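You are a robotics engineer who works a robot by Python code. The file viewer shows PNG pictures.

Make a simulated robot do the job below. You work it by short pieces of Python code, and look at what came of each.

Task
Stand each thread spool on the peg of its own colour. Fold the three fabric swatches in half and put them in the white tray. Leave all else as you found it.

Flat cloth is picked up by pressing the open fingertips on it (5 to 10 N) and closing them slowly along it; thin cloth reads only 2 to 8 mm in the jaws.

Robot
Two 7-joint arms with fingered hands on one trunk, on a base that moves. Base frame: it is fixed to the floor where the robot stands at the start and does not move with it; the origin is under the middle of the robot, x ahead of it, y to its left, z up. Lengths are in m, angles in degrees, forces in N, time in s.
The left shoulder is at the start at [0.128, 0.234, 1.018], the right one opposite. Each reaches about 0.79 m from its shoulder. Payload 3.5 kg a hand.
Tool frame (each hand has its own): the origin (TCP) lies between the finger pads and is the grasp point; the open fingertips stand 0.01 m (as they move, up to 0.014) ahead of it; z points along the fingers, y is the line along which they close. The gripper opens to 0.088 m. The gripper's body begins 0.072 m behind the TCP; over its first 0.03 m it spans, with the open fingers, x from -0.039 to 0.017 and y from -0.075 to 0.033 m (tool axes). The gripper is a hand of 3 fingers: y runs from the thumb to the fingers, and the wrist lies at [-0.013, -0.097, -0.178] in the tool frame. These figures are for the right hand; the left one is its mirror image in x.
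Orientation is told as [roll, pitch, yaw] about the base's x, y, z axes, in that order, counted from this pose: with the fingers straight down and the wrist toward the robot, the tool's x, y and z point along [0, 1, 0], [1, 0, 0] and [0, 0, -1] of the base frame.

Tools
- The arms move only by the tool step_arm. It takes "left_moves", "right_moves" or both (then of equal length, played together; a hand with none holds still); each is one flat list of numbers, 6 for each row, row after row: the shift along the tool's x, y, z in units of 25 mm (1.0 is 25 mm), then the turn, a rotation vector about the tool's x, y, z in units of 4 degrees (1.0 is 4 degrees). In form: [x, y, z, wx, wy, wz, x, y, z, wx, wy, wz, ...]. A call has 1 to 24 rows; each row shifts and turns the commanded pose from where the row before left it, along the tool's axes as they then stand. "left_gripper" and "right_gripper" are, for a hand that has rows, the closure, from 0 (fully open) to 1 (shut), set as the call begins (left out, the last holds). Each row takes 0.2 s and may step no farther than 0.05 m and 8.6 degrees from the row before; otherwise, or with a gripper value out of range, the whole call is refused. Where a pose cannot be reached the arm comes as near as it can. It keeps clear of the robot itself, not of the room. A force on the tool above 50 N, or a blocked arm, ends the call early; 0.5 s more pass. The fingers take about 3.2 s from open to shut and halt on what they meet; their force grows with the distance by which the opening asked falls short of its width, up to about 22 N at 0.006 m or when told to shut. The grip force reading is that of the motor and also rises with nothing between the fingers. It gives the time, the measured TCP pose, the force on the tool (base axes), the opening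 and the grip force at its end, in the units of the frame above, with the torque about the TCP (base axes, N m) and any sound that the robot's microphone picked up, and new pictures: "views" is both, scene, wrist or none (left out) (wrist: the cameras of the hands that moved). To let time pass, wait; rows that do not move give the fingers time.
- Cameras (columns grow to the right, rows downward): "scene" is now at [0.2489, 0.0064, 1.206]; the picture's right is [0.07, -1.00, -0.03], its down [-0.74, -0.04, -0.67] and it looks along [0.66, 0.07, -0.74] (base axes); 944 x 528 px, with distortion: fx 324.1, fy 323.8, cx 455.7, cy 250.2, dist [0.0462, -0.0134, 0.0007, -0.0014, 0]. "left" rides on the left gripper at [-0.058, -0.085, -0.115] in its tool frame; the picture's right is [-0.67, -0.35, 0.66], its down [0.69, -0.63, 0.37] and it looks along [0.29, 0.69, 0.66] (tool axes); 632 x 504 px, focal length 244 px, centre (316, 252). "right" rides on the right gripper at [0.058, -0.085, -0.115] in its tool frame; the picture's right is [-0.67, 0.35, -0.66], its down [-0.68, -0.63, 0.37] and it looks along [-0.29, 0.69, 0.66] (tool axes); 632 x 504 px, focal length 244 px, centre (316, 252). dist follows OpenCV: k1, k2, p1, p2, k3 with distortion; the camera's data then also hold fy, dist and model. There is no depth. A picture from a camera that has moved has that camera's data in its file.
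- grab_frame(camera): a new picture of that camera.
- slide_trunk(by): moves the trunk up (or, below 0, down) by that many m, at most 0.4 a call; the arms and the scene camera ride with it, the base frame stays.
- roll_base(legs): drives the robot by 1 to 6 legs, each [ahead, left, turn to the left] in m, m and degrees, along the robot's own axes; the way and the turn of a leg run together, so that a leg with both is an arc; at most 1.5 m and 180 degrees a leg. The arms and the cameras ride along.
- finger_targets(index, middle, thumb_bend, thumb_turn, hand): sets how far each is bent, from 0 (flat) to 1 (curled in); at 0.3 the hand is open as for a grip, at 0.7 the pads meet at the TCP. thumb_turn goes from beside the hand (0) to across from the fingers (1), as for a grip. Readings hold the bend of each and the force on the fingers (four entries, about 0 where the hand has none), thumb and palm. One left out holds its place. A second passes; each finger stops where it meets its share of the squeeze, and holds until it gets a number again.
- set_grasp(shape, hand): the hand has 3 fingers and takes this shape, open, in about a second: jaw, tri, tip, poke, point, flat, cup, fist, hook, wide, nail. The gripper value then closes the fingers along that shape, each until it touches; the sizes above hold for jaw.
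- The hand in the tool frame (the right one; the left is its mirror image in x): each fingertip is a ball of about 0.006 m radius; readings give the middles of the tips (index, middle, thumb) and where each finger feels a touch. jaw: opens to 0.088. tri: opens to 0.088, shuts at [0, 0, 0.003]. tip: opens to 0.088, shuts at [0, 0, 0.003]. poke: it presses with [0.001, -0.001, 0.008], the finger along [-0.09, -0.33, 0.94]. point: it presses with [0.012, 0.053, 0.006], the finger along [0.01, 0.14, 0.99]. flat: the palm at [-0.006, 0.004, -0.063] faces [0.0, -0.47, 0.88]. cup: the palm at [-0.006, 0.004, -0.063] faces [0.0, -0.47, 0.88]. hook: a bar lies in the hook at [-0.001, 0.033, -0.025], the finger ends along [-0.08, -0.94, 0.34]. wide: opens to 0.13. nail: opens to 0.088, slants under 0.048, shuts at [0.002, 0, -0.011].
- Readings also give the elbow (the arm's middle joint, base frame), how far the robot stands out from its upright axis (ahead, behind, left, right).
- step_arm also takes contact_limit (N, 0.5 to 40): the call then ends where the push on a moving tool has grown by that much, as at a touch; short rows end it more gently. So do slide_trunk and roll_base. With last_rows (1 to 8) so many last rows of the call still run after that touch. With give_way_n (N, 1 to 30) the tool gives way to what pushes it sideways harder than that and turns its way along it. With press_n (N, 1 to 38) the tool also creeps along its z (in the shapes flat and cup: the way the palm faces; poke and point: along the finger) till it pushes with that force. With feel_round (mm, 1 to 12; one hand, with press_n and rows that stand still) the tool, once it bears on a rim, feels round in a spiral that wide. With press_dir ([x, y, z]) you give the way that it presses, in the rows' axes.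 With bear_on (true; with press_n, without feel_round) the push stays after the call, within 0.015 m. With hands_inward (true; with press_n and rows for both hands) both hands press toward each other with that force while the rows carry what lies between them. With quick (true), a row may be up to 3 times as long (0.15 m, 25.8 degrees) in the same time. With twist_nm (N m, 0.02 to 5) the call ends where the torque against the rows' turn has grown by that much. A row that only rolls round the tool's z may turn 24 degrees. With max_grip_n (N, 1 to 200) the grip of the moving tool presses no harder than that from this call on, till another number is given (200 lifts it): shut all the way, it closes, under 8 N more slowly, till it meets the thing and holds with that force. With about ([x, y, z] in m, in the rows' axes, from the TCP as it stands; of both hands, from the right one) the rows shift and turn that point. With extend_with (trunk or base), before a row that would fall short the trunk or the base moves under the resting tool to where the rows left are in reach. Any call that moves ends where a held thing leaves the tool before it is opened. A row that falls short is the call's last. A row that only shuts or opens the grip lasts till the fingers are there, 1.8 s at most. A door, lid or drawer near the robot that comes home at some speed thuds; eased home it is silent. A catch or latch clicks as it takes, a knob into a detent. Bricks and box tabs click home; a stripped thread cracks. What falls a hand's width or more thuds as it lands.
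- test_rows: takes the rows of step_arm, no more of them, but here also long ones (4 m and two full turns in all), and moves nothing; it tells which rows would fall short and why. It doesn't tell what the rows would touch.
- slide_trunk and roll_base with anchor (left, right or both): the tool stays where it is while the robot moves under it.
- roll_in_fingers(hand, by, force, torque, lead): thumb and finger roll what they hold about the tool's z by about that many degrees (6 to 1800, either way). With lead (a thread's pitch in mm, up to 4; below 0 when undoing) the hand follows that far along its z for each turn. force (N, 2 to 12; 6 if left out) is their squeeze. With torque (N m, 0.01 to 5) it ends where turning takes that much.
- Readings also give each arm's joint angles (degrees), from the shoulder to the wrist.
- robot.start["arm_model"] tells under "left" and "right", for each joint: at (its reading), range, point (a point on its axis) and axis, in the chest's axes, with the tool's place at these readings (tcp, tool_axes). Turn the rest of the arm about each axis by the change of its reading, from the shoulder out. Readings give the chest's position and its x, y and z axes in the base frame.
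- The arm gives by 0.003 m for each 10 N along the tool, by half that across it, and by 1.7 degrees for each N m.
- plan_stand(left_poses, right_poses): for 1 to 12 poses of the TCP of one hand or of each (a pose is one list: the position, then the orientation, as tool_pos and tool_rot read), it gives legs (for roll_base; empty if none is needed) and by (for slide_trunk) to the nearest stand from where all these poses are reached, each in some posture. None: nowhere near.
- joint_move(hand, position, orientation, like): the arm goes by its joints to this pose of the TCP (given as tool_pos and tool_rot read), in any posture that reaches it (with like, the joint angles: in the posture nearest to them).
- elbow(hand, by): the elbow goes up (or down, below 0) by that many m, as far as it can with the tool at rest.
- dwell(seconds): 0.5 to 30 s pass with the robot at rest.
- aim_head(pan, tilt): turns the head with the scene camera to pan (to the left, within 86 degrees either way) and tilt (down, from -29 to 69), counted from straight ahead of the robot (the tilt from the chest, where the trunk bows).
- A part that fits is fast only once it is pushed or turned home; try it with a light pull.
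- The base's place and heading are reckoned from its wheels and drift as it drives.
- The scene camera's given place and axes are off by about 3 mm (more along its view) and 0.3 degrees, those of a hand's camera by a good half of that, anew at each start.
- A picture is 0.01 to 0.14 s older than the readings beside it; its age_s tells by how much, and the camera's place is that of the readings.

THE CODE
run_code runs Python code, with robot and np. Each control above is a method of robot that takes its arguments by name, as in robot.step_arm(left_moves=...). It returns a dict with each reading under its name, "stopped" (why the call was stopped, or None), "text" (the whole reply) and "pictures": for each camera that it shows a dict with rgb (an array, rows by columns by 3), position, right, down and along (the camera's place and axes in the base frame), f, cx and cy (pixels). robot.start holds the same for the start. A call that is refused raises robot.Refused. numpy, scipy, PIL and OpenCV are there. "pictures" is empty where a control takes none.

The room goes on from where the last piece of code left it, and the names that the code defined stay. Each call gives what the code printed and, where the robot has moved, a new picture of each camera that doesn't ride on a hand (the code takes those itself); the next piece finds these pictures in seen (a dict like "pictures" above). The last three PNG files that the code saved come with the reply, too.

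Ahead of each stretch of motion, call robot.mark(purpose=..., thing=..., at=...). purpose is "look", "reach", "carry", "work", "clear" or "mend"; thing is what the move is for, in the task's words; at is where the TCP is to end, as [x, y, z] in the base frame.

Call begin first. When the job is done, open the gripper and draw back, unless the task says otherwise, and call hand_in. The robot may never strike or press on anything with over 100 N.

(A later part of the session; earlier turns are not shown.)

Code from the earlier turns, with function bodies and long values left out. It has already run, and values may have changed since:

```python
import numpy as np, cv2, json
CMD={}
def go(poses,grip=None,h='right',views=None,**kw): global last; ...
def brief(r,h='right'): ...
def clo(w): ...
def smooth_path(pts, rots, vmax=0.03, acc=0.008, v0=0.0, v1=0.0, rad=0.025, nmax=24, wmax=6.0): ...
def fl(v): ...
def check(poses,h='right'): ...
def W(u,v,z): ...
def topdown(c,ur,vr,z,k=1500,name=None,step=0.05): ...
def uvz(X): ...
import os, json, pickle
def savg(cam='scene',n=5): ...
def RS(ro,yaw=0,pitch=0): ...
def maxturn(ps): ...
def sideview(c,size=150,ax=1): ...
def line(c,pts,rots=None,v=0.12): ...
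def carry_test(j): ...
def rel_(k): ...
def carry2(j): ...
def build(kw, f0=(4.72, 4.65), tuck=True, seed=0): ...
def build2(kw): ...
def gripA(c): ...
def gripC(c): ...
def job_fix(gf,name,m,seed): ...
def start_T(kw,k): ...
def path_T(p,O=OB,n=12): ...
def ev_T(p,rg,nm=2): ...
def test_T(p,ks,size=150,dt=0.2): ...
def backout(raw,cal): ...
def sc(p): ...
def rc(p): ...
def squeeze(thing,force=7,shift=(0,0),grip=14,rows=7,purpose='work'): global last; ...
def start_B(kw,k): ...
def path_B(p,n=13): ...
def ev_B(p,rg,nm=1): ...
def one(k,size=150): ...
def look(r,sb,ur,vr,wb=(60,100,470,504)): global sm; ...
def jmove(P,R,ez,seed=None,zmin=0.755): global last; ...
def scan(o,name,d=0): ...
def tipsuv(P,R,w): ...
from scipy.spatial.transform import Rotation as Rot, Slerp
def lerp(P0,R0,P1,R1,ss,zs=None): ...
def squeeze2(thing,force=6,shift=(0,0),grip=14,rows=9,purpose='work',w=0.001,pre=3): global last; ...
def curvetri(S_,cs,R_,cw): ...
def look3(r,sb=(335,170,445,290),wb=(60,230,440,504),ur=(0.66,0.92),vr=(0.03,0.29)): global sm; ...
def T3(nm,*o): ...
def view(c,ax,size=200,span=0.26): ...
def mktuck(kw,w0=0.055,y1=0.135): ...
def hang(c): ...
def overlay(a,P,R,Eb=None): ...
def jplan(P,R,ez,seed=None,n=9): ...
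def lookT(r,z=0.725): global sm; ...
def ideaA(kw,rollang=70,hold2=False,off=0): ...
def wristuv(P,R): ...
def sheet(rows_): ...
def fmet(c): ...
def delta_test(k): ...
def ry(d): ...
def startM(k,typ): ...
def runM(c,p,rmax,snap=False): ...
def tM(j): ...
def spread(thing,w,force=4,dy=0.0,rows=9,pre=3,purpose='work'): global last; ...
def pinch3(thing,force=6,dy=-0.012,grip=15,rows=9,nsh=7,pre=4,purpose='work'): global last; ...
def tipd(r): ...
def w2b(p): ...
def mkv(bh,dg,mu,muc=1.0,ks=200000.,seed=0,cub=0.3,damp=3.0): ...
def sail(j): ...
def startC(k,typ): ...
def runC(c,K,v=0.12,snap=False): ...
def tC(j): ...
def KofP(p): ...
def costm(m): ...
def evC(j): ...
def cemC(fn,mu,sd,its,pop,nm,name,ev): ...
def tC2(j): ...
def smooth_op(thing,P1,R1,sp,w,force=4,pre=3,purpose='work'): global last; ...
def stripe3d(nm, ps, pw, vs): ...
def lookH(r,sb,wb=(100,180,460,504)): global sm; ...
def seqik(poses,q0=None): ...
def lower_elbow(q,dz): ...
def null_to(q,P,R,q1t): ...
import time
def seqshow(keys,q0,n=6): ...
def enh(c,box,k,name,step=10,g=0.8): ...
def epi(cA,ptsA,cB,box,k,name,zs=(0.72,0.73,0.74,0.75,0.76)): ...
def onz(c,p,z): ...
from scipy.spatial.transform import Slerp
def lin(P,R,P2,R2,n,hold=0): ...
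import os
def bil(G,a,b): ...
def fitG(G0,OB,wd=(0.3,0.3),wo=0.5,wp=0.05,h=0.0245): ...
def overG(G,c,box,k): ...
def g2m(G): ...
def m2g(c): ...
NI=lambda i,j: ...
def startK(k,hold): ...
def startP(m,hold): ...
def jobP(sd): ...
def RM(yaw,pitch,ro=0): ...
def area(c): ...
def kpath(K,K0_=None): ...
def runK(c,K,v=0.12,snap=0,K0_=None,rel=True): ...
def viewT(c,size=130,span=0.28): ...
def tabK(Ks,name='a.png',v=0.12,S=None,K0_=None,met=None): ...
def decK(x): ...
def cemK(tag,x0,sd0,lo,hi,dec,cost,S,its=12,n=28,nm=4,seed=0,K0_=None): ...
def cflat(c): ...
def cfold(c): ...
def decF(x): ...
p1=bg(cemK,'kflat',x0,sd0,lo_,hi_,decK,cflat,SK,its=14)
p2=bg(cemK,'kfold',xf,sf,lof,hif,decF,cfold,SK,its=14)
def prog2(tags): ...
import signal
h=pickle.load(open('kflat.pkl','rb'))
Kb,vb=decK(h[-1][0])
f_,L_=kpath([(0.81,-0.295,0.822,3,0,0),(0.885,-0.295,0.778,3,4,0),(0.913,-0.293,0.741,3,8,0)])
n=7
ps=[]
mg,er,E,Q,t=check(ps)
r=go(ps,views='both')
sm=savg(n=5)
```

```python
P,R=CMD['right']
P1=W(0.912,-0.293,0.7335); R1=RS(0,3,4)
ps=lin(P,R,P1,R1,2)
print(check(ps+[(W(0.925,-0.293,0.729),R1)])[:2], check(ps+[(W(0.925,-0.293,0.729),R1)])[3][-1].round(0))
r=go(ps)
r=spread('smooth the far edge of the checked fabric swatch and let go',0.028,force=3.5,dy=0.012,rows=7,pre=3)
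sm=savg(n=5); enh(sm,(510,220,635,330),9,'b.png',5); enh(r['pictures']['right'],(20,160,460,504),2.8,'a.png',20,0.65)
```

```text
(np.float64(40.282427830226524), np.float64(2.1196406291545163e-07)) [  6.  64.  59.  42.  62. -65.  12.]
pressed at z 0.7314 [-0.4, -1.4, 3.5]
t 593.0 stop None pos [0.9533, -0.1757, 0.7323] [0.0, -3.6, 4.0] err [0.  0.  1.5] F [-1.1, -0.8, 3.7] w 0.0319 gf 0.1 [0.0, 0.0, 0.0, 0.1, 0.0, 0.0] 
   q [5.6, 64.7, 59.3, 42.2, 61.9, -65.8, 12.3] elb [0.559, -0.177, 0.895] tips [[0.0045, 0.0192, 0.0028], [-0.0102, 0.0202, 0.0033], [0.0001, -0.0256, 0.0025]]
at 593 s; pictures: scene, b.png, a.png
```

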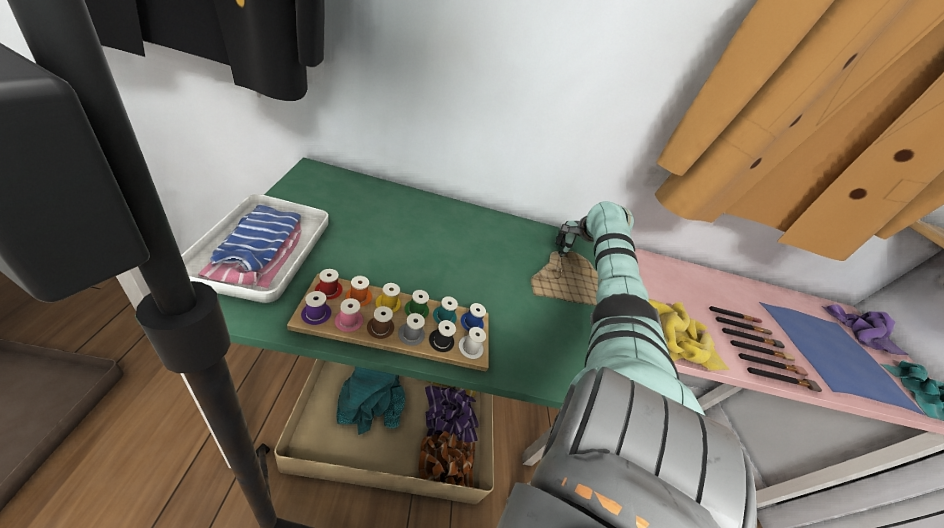

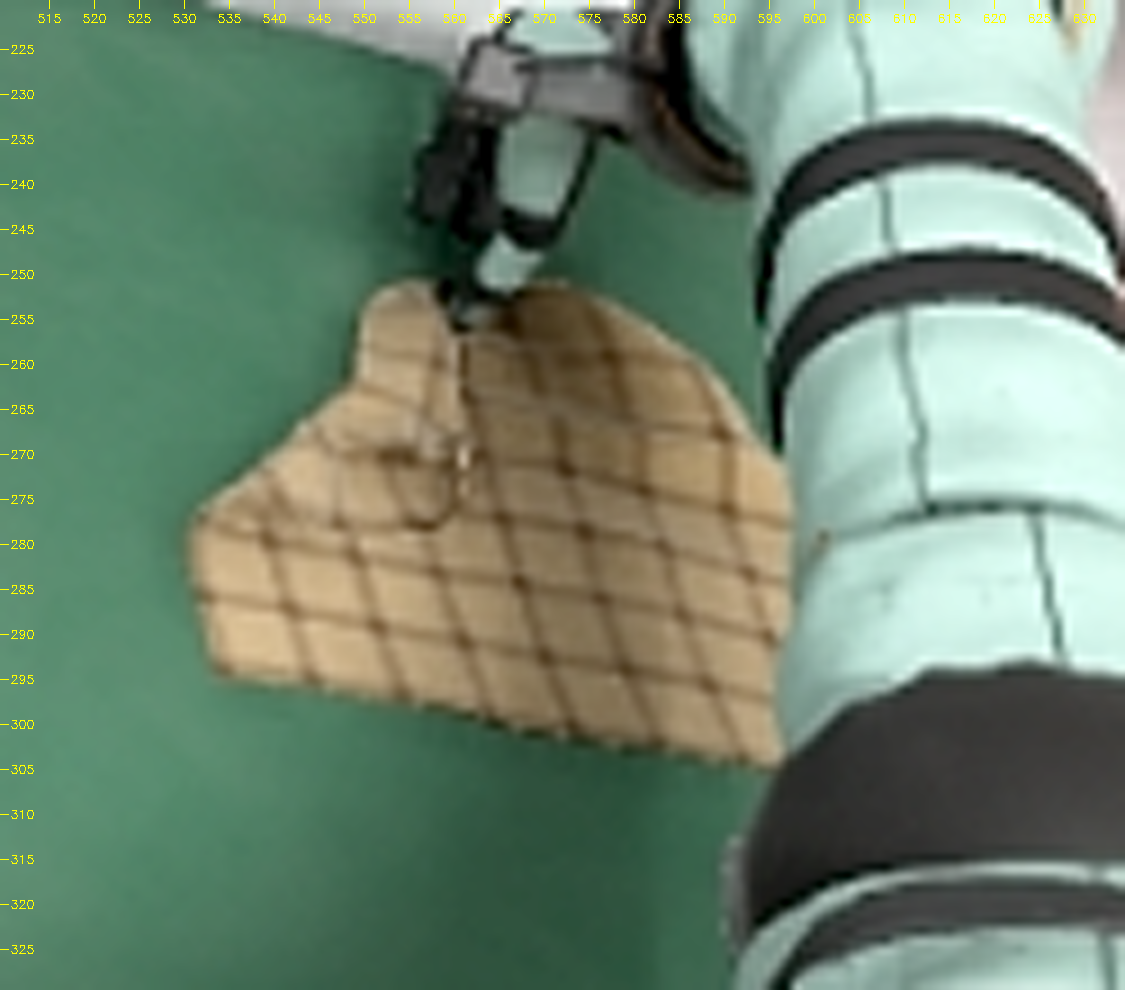

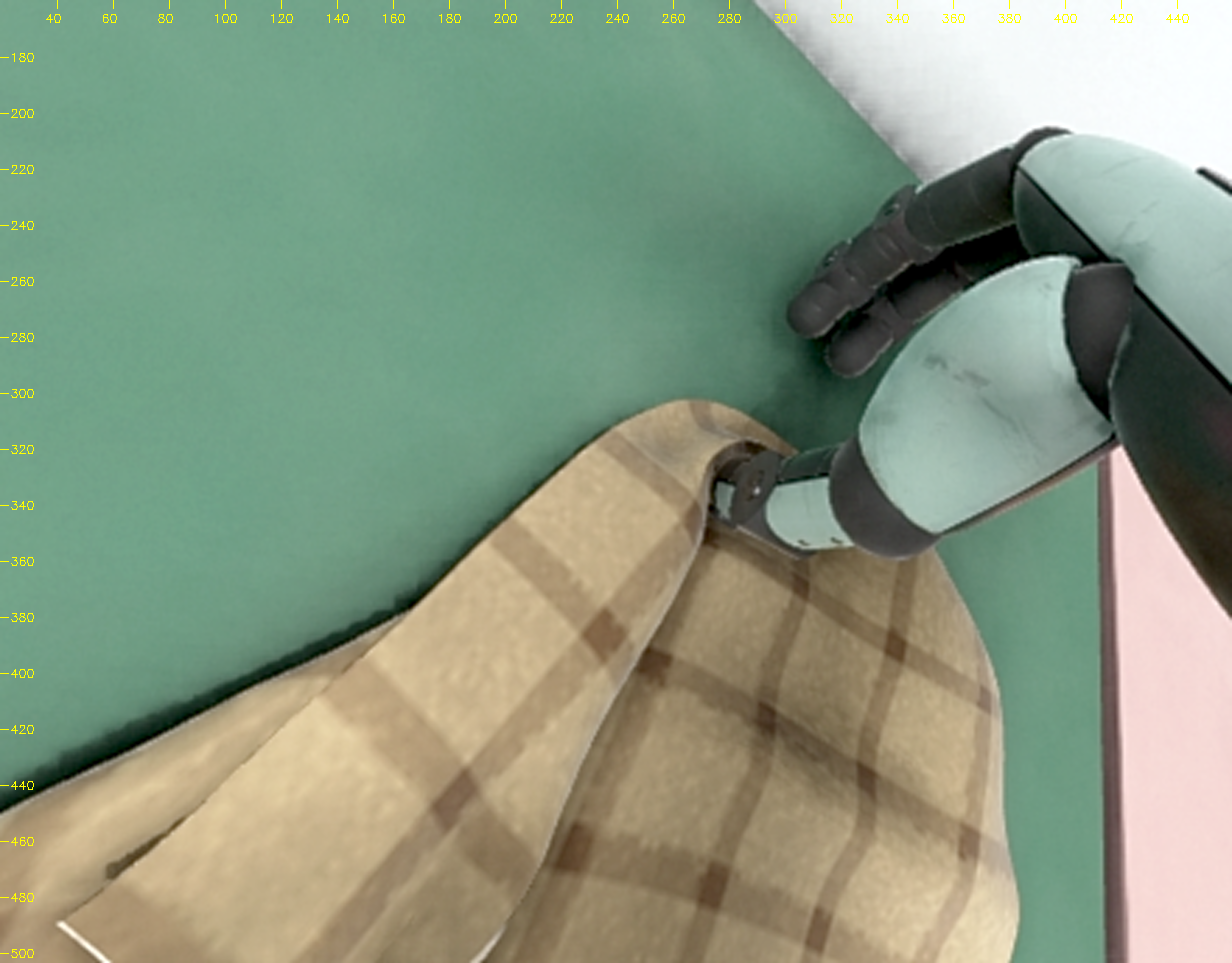

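```python
r_c4=r
P,R=CMD['right']
Pg=W(0.825,-0.272,0.795); Rg=RS(0,-15,2)
ps=smooth_path([P,W(0.918,-0.294,0.775),Pg],[(0,R),(0.25,R),(1,Rg)],vmax=0.026,acc=0.007,rad=0.03)
mg,er,E,Q,t=check(ps); print(mg,er,t,Q[-1].round(0),E[:,2].round(3))
robot.mark(purpose='reach',thing='folded-in corner of the checked fabric swatch',at=fl(Pg))
r=go(ps,views='both'); brief(r)
sm=savg(n=6); wm=savg('right',n=4); enh(sm,(510,225,635,325),10,'b.png',5); enh(wm,(60,160,440,504),3.2,'a.png',10,0.75)
topdown(rc(wm),(0.70,0.97),(-0.43,-0.15),0.722,3200,'c.png',step=0.025);
```

```text
41.160120107784415 5.2064488551613576e-08 every row is in reach [-12.  52.  73.  80.  84. -92.  17.] [0.894 0.896 0.897 0.893 0.882 0.875 0.871 0.869 0.868]
t 595.2 stop None pos [0.8528, -0.1679, 0.7944] [-0.2, -2.2, 22.2] err [ 0.3 -0.8 -0.6] F [0.7, -0.1, -0.9] w 0.0293 gf 0.0 [0.0, 0.0, 0.0, 0.0, 0.1, 0.0] 
   q [-13.2, 52.2, 72.5, 80.2, 83.7, -90.4, 16.6] elb [0.492, -0.2519, 0.869] tips [[0.0045, 0.0192, 0.0028], [-0.0102, 0.0202, 0.0033], [0.0002, -0.0211, 0.0016]]
at 595 s; pictures: scene, b.png, a.png, c.png
```

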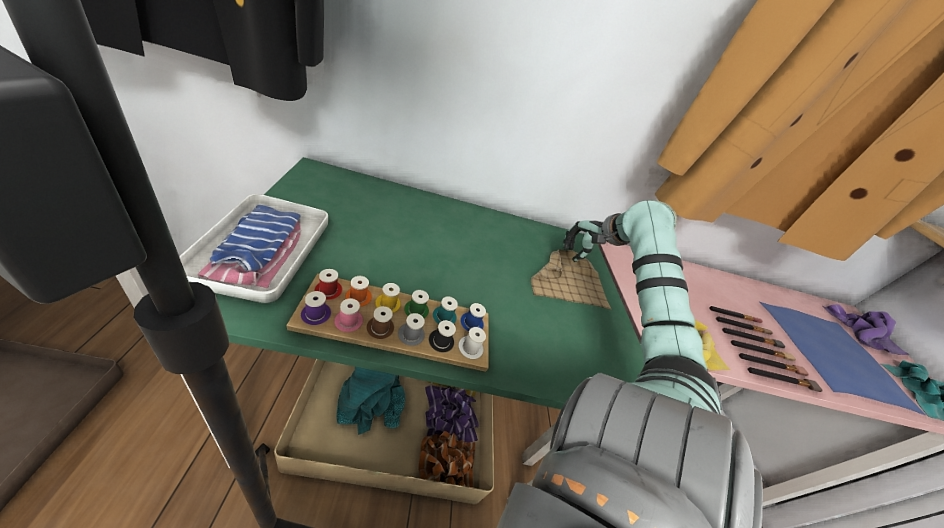

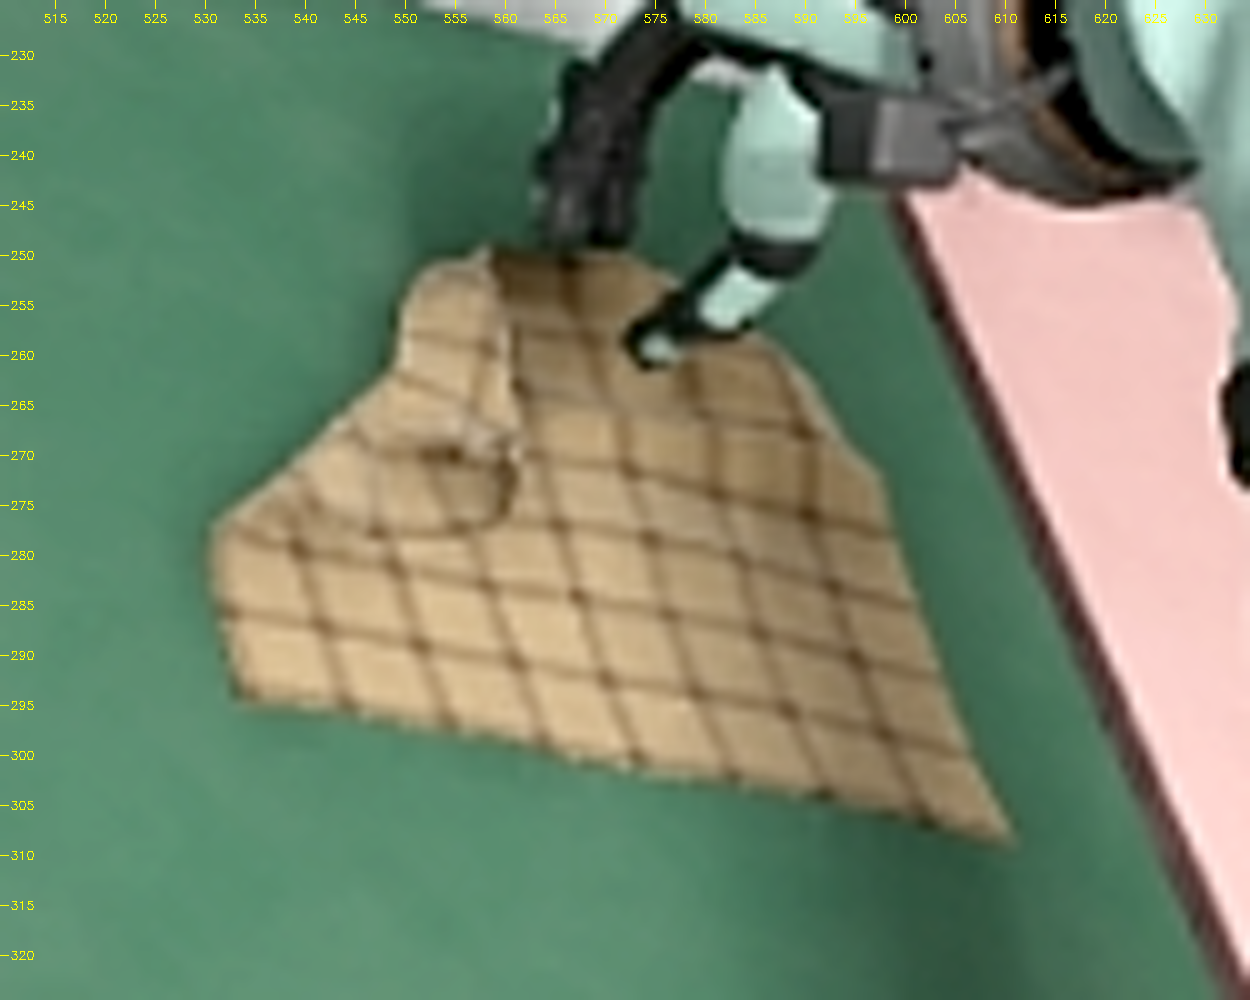

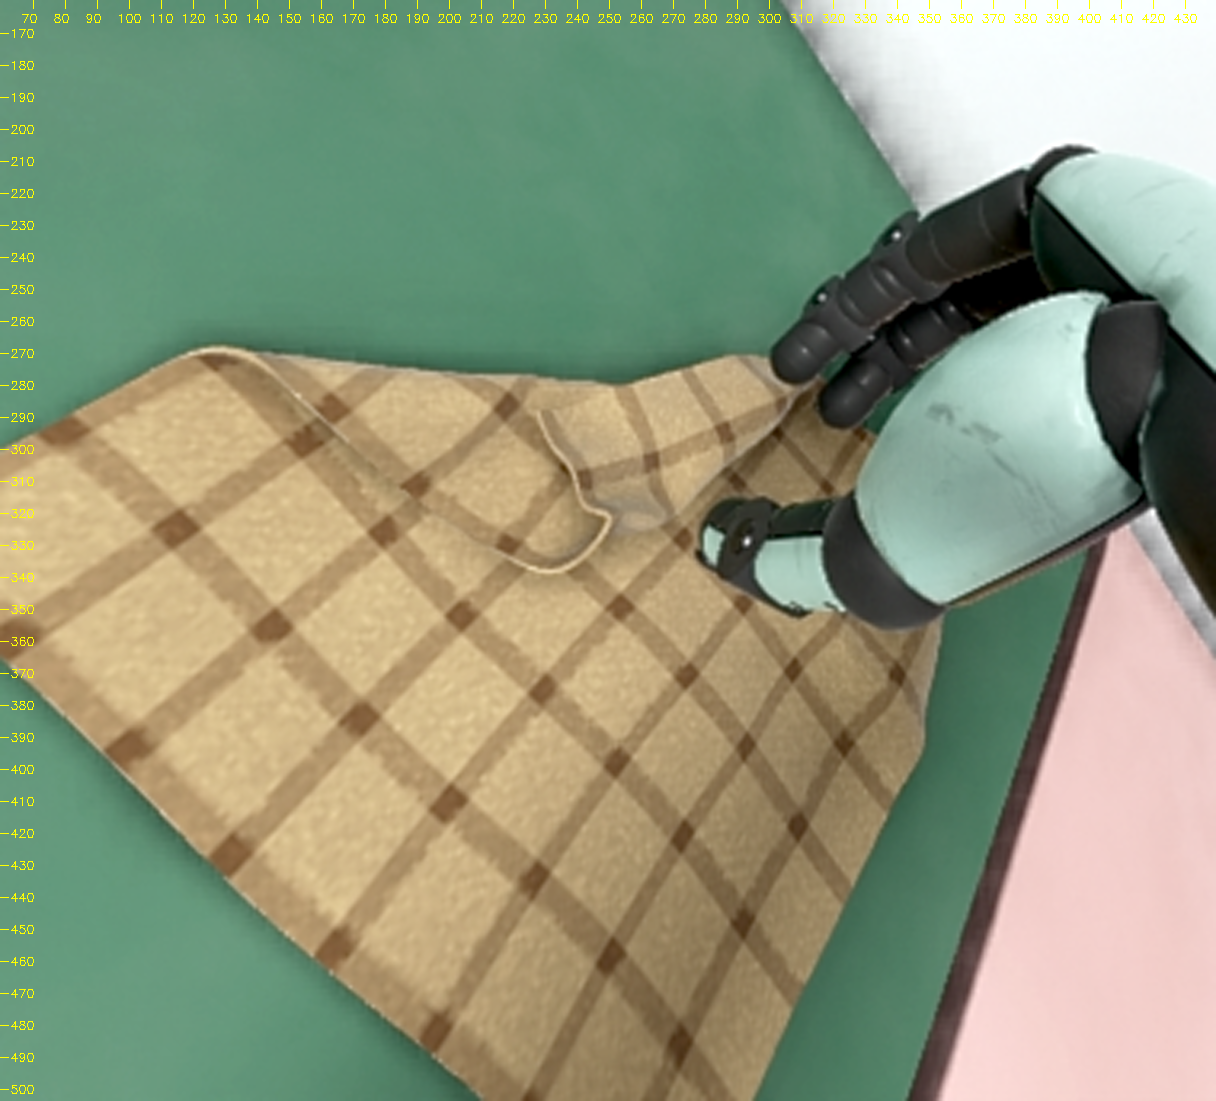

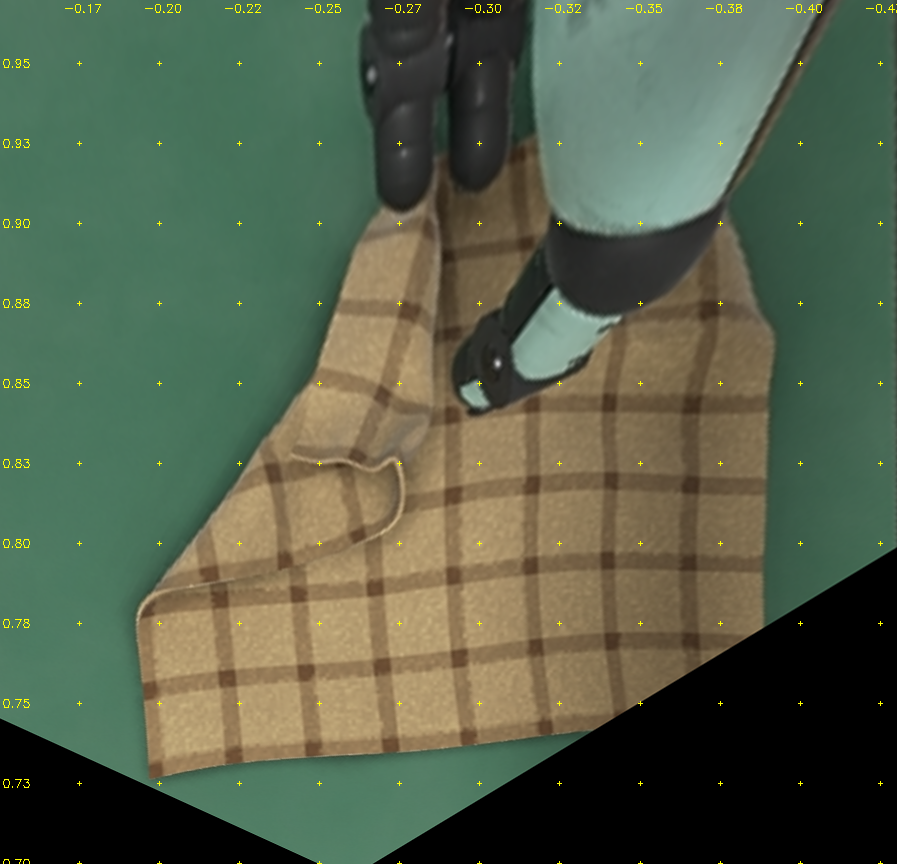

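```python
w5=rc(wm); s5=sc(sm); w4=rc(r_c4['pictures']['right'])
enh(wm,(190,255,330,360),8.5,'a.png',5,0.9); enh(sm,(535,243,575,285),26,'b.png',2,0.9)
for k,o in {'B':((w5,(228,289)),(w4,(41,489))),'(8,1)':((w5,(254,280.5)),(w4,(138,403))),'(8,2)':((w5,(274,274.5)),(w4,(199,347))),'(7,1)':((w5,(263.5,304)),(w4,(182,445))),'(7,2)':((w5,(286,294.5)),(w4,(235,387))),'(5,4)':((w5,(253,349)),(s5,(565.5,277))),'curl':((w5,(250,321)),(s5,(561,269.5))),'(5,0)':((w5,(218,330)),(s5,(556,277))),'(4,0)':((w5,(189,311)),(s5,(547,277.5))),'(4,1)':((w5,(218,286)),(s5,(545.5,269)))}.items(): T3(k,*o)
```

```text
B [ 0.8227 -0.241   0.7312] [0.3 1. ]
(8,1) [ 0.8456 -0.2478  0.7321] [0.1 0.4]
(8,2) [ 0.8705 -0.255   0.7276] [0.3 0.7]
(7,1) [ 0.8408 -0.2685  0.7306] [0.1 0.3]
(7,2) [ 0.8629 -0.2751  0.7344] [0.2 0.5]
(5,4) [ 0.8164 -0.2919  0.7191] [0.2 0.1]
curl [ 0.8174 -0.2702  0.7383] [0.7 0.1]
(5,0) [ 0.8017 -0.2616  0.7237] [0.1 0. ]
(4,0) [ 0.795  -0.2384  0.7206] [0.1 0. ]
(4,1) [ 0.8201 -0.2355  0.7257] [0.8 0.2]
at 595 s; pictures: a.png, b.png
```

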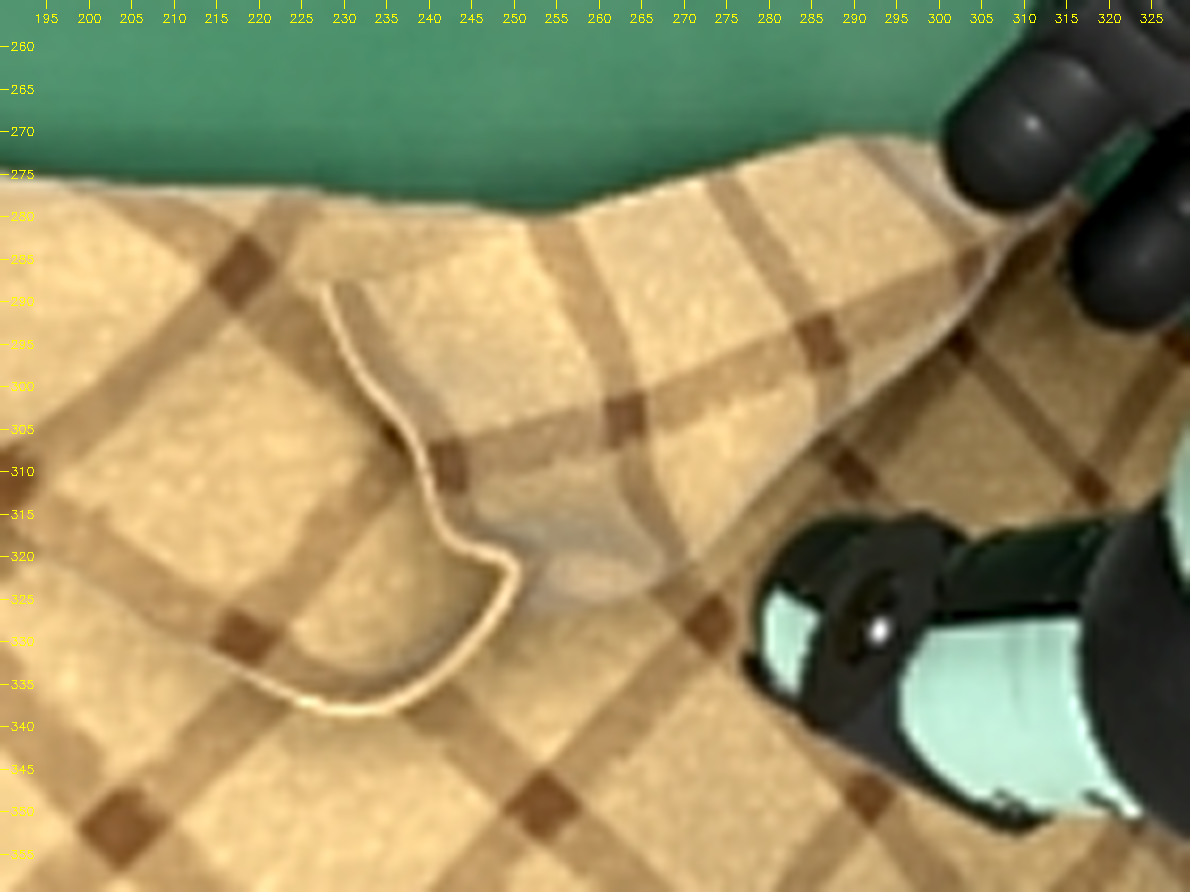

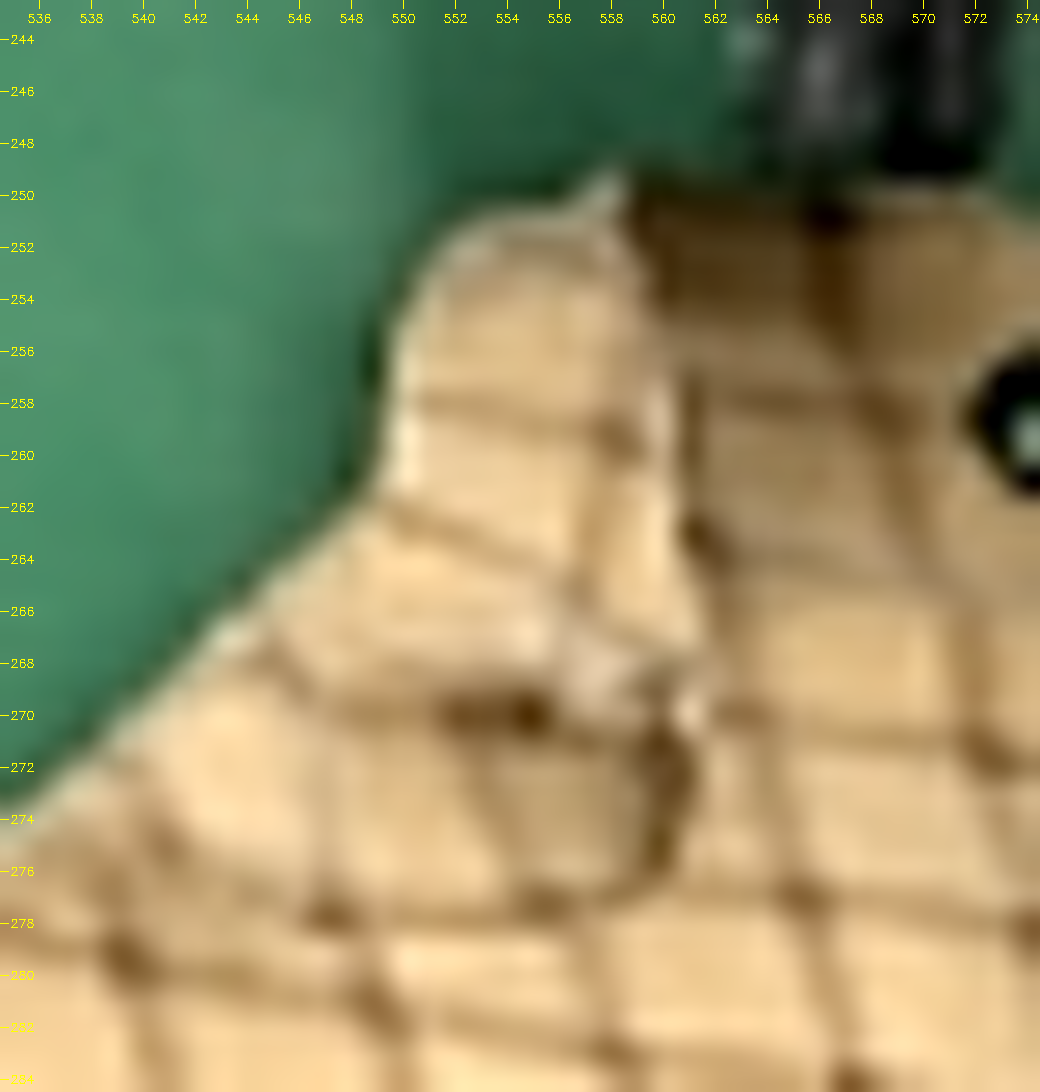

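```python
P,R=CMD['right']
Pg=W(0.826,-0.266,0.7355); Rg=RS(-13,-74,5)
print(tipsuv(Pg,Rg,0.036), tipsuv(Pg,Rg,0.0))
ps=smooth_path([P,W(0.823,-0.267,0.765),Pg],[(0,R),(0.62,Rg),(1,Rg)],vmax=0.012,acc=0.004,rad=0.01,wmax=8)
print(len(ps),maxturn(ps) if 0 else '')
mg,er,E,Q,t=check(ps); print(mg,er,t,Q[-1].round(0),E[:,2].round(3))
print(np.round([np.degrees(Rot.from_matrix(a[1].T@b[1]).magnitude()) for a,b in zip([(P,R)]+ps[:-1],ps)],1))
```

```text
[array([ 0.8285, -0.242 ,  0.7335]), array([ 0.8417, -0.2455,  0.7367]), array([ 0.8199, -0.2889,  0.7315])] [array([ 0.8236, -0.2592,  0.7319]), array([ 0.8367, -0.2628,  0.7351]), array([ 0.8248, -0.2717,  0.733 ])]
19 
48.824775753499864 1.6617735620510076e-07 every row is in reach [  -3.   57.   74.   51.  110. -105.  -56.] [0.87  0.869 0.868 0.866 0.865 0.864 0.864 0.866 0.869 0.874 0.88  0.878 0.877 0.876 0.875 0.874 0.874 0.873 0.873]
[0.8 1.8 2.9 4.  5.1 6.2 7.3 7.9 7.9 7.9 7.6 0.  0.  0.  0.  0.  0.  0.  0. ]
at 595 s; pictures: scene
```

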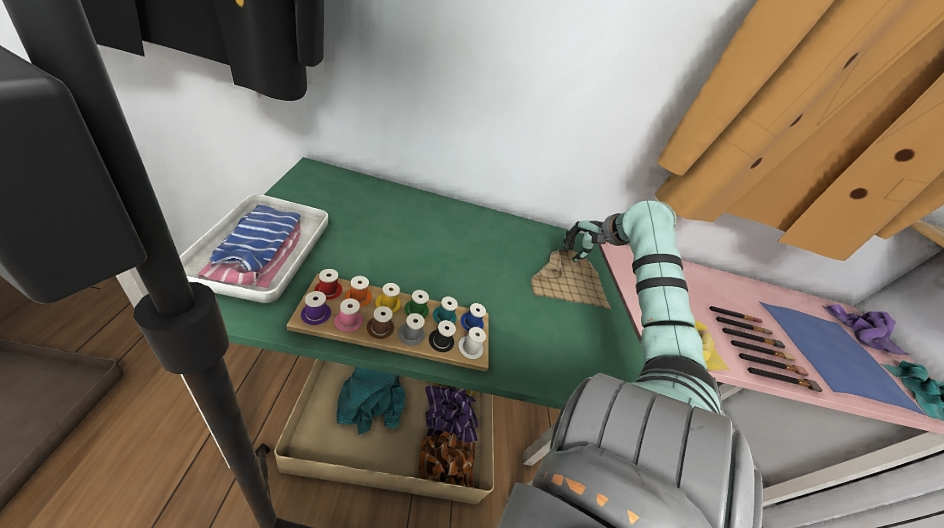

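```python
def flow(pts,Ra,Rb,n,nr=None,rad=0.02,r0=0):
    # eased polyline over n rows; the turn is spread over rows r0..nr
    nr=nr or n; D=smooth_path(pts,[(0,Ra),(1,Ra)],vmax=0.001,acc=1,rad=rad,nmax=400); D=np.array([pts[0]]+[p for p,_ in D]); s=np.r_[0,np.cumsum(np.linalg.norm(np.diff(D,axis=0),axis=1))]
    sl=Slerp([0,1],Rot.from_matrix([Ra,Rb])); out=[]
    for i in range(1,n+1):
        t=i/n; t=0.25*t+0.75*(3*t*t-2*t**3); a=np.clip((i-r0)/(nr-r0),0,1); a=0.6*a+0.4*(3*a*a-2*a**3)
        out.append((np.array([np.interp(t*s[-1],s,D[:,k]) for k in range(3)]),sl(min(a,1)).as_matrix()))
    return out
def steps(ps):
    a=[CMD['right']]+list(ps); return np.round(max(np.linalg.norm(b[0]-a_[0]) for a_,b in zip(a[:-1],a[1:])),3),np.round(max(np.degrees(Rot.from_matrix(a_[1].T@b[1]).magnitude()) for a_,b in zip(a[:-1],a[1:])),1)
Pg=W(0.8255,-0.266,0.7355)
ps=flow([P,W(0.823,-0.267,0.765),Pg],R,Rg,12,9,0.01); print(steps(ps),[uvz(p)[2].round(3) for p,_ in ps])
mg,er,E,Q,t=check(ps); print(mg,er,t)
robot.mark(purpose='reach',thing='folded-in corner of the checked fabric swatch',at=fl(Pg))
r=go(ps,grip=clo(0.036),views='both'); brief(r)
sm=savg(n=5); enh(sm,(520,230,610,310),12,'b.png',5); enh(r['pictures']['right'],(170,190,400,400),5,'a.png',10,0.75)
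```

```text
(np.float64(0.007), np.float64(7.9)) [np.float64(0.793), np.float64(0.789), np.float64(0.784), np.float64(0.779), np.float64(0.772), np.float64(0.765), np.float64(0.759), np.float64(0.752), np.float64(0.746), np.float64(0.741), np.float64(0.738), np.float64(0.736)]
49.0663066602012 1.570741633845601e-07 every row is in reach
t 598.0 stop None pos [0.8527, -0.1619, 0.7341] [-12.7, -5.2, 80.9] err [ 0.5 -0.8 -1.4] F [-1.2, 1.1, -1.1] w 0.0358 gf 0.1 [0.0, 0.0, 0.1, 0.1, 0.0, 0.0] 
   q [-3.0, 57.2, 74.2, 50.4, 110.2, -105.5, -56.3] elb [0.526, -0.215, 0.873] tips [[0.0055, 0.0238, 0.0033], [-0.0096, 0.0245, 0.0026], [-0.0002, -0.024, 0.0022]]
at 598 s; pictures: scene, b.png, a.png
```

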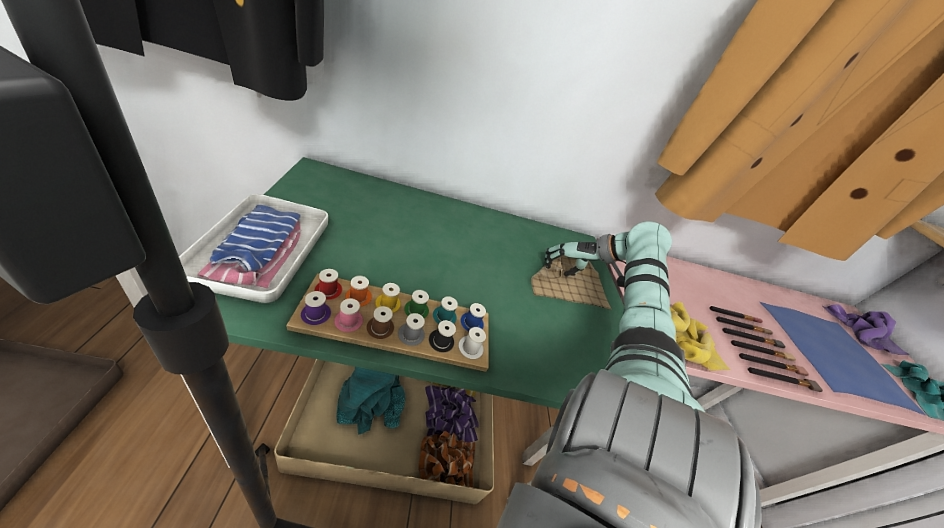

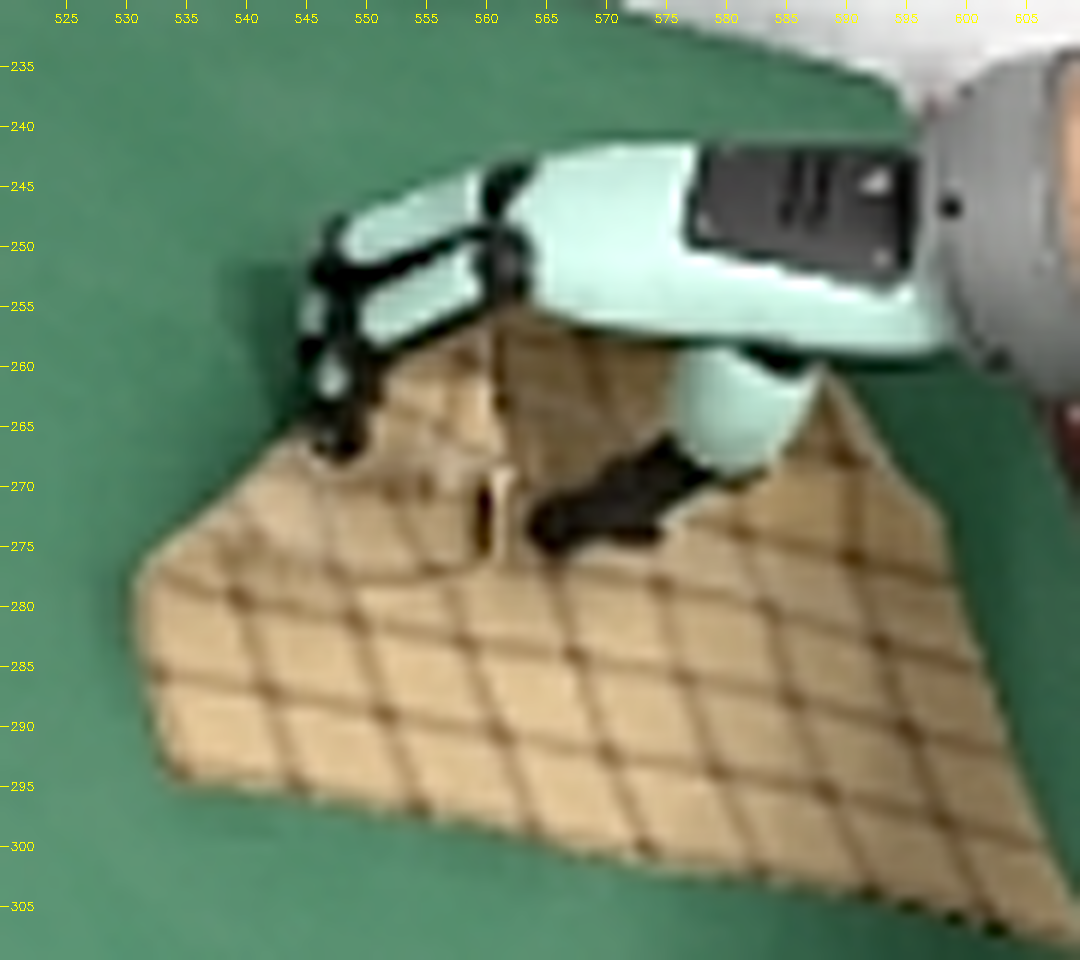

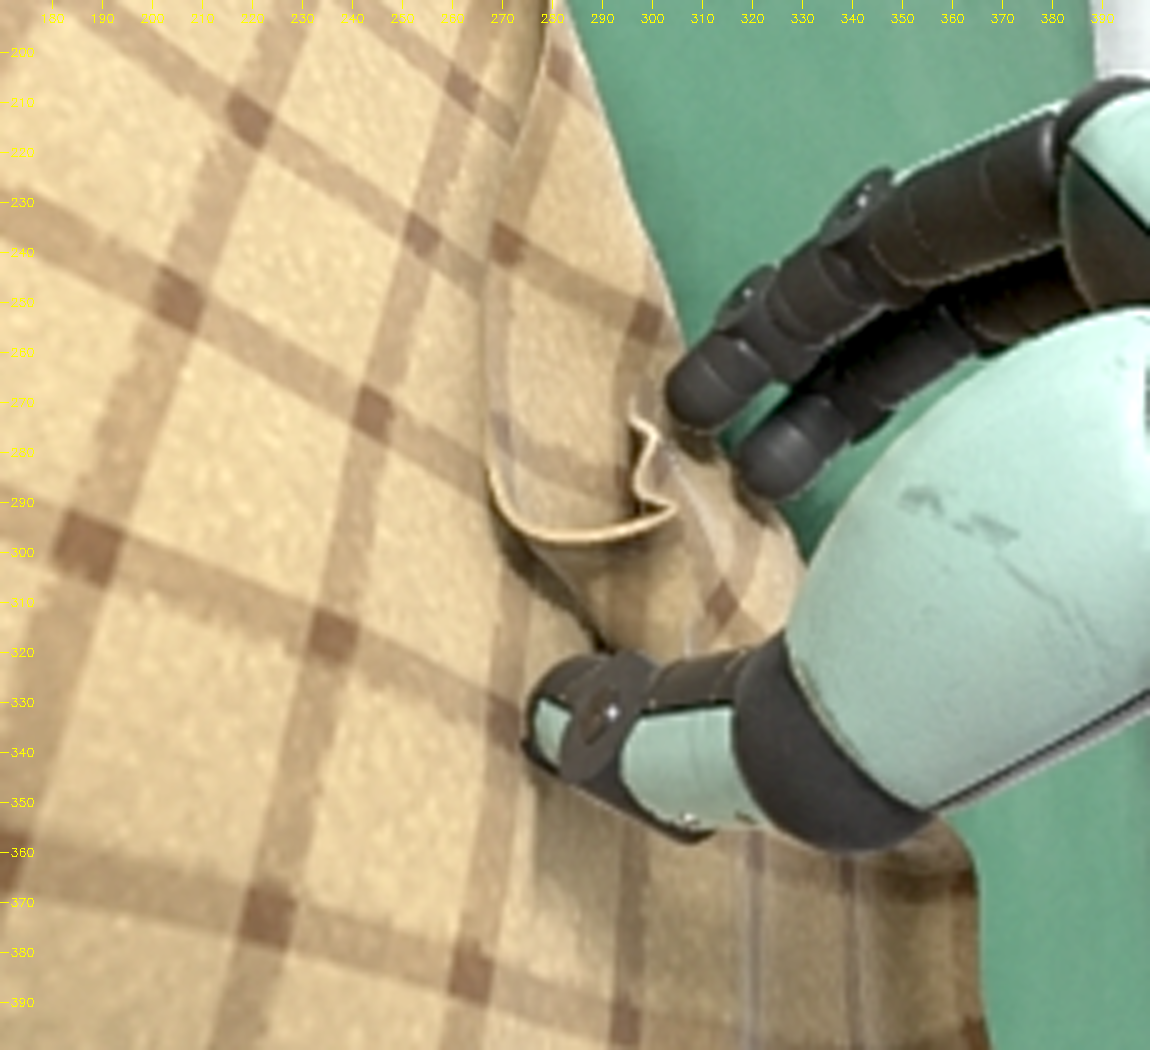

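```python
P,R=CMD['right']
P2=W(0.8245,-0.265,0.7352)
robot.mark(purpose='work',thing='pinch the folded-in corner of the checked fabric swatch',at=fl(P2))
r=go(lin(P,R,P2,R,3,5),grip=1.0,max_grip_n=20,views='both'); brief(r); tipd(r)
sm=savg(n=5); enh(sm,(520,230,610,310),12,'b.png',5); enh(r['pictures']['right'],(170,190,400,400),5,'a.png',10,0.75)
```

```text
t 601.7 stop None pos [0.8518, -0.1607, 0.7345] [-12.7, -5.1, 80.9] err [ 0.7 -0.5 -0.7] F [-0.3, -0.1, -0.3] w 0.0 gf 20.2 [0.1, 0.0, 0.1, 0.0, 0.0, 0.1] 
   q [-3.1, 56.9, 74.1, 51.2, 110.3, -105.4, -55.8] elb [0.525, -0.215, 0.872] tips [[0.0058, 0.0027, 0.0039], [-0.0104, 0.0008, 0.0047], [0.0002, -0.0089, 0.0038]]
tip dists [12.9 14.4]
at 602 s; pictures: scene, b.png, a.png
```

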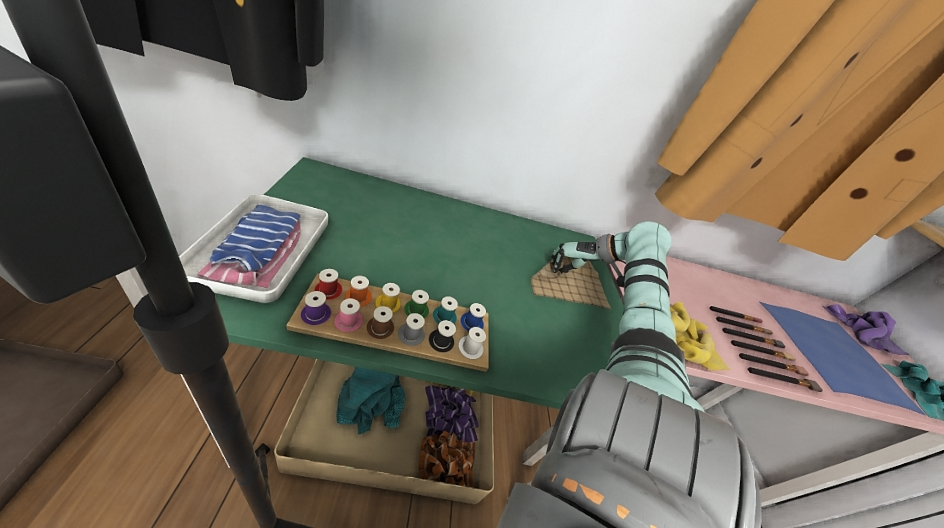

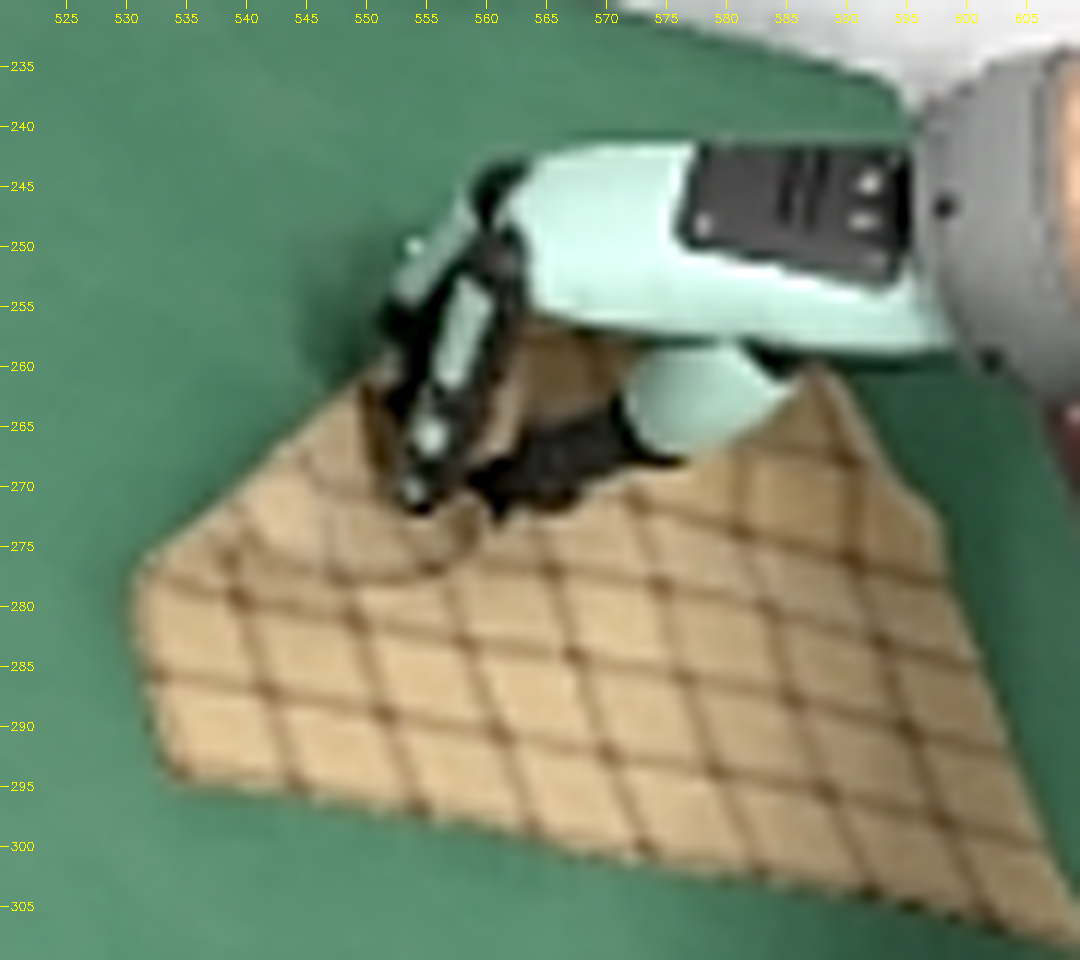

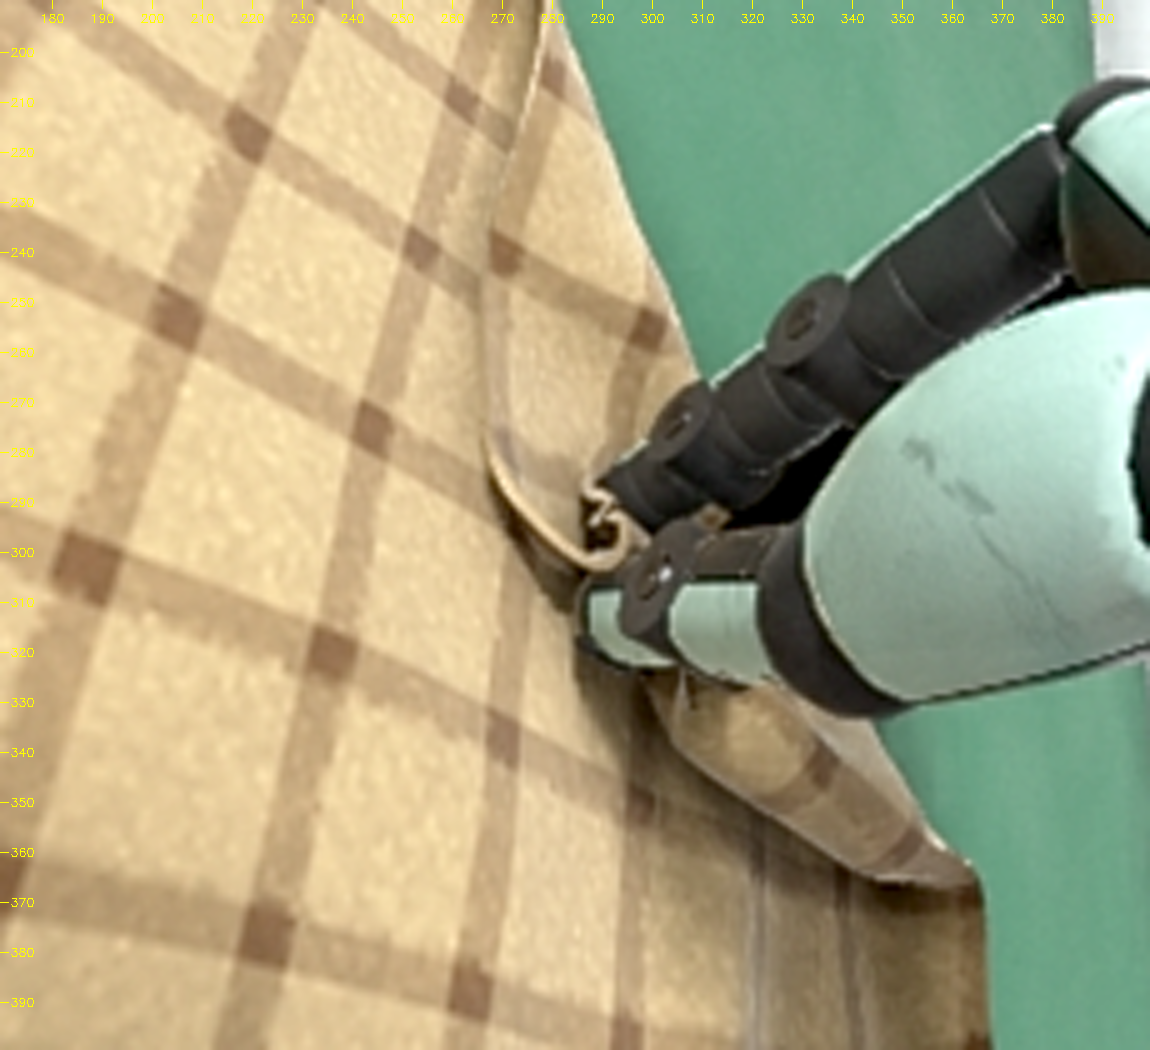

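```python
P,R=CMD['right']
Pg=W(0.889,-0.191,0.740); Rg=RS(-2,-12,3)
ps=flow([P,W(0.832,-0.256,0.766),W(0.868,-0.214,0.772),Pg],R,Rg,11,11,0.025); print(steps(ps))
mg,er,E,Q,t=check(ps); print(mg,er,t,Q[-1].round(0),Q[:,3].min())
robot.mark(purpose='work',thing='open the folded-in corner of the checked fabric swatch',at=fl(Pg))
r=go(ps,views='both'); brief(r); tipd(r)
sm=savg(n=5); enh(sm,(500,220,625,325),9,'b.png',5); enh(r['pictures']['right'],(120,200,480,504),3.2,'a.png',10,0.75)
topdown(sc(sm),(0.70,0.97),(-0.43,-0.15),0.722,3200,'c.png',step=0.025);
```

```text
(np.float64(0.016), np.float64(6.8))
53.27972790036146 1.1706719142475631e-07 every row is in reach [  4.  56.  56.  70.  66. -79.  20.] 55.27972790036146
t 604.4 stop None pos [0.9059, -0.0794, 0.7394] [-1.9, -3.0, 19.4] err [ 0.  -0.6 -0.6] F [0.6, 0.0, 0.2] w 0.0 gf 20.3 [0.0, 0.0, 0.0, 0.1, 0.0, 0.0] 
   q [3.7, 55.3, 56.5, 69.8, 65.9, -79.2, 18.8] elb [0.532, -0.183, 0.851] tips [[0.0052, 0.003, 0.0034], [-0.0104, 0.0008, 0.0047], [-0.0018, -0.0089, 0.0048]]
tip dists [13.9 13. ]
at 604 s; pictures: scene, b.png, a.png, c.png
```

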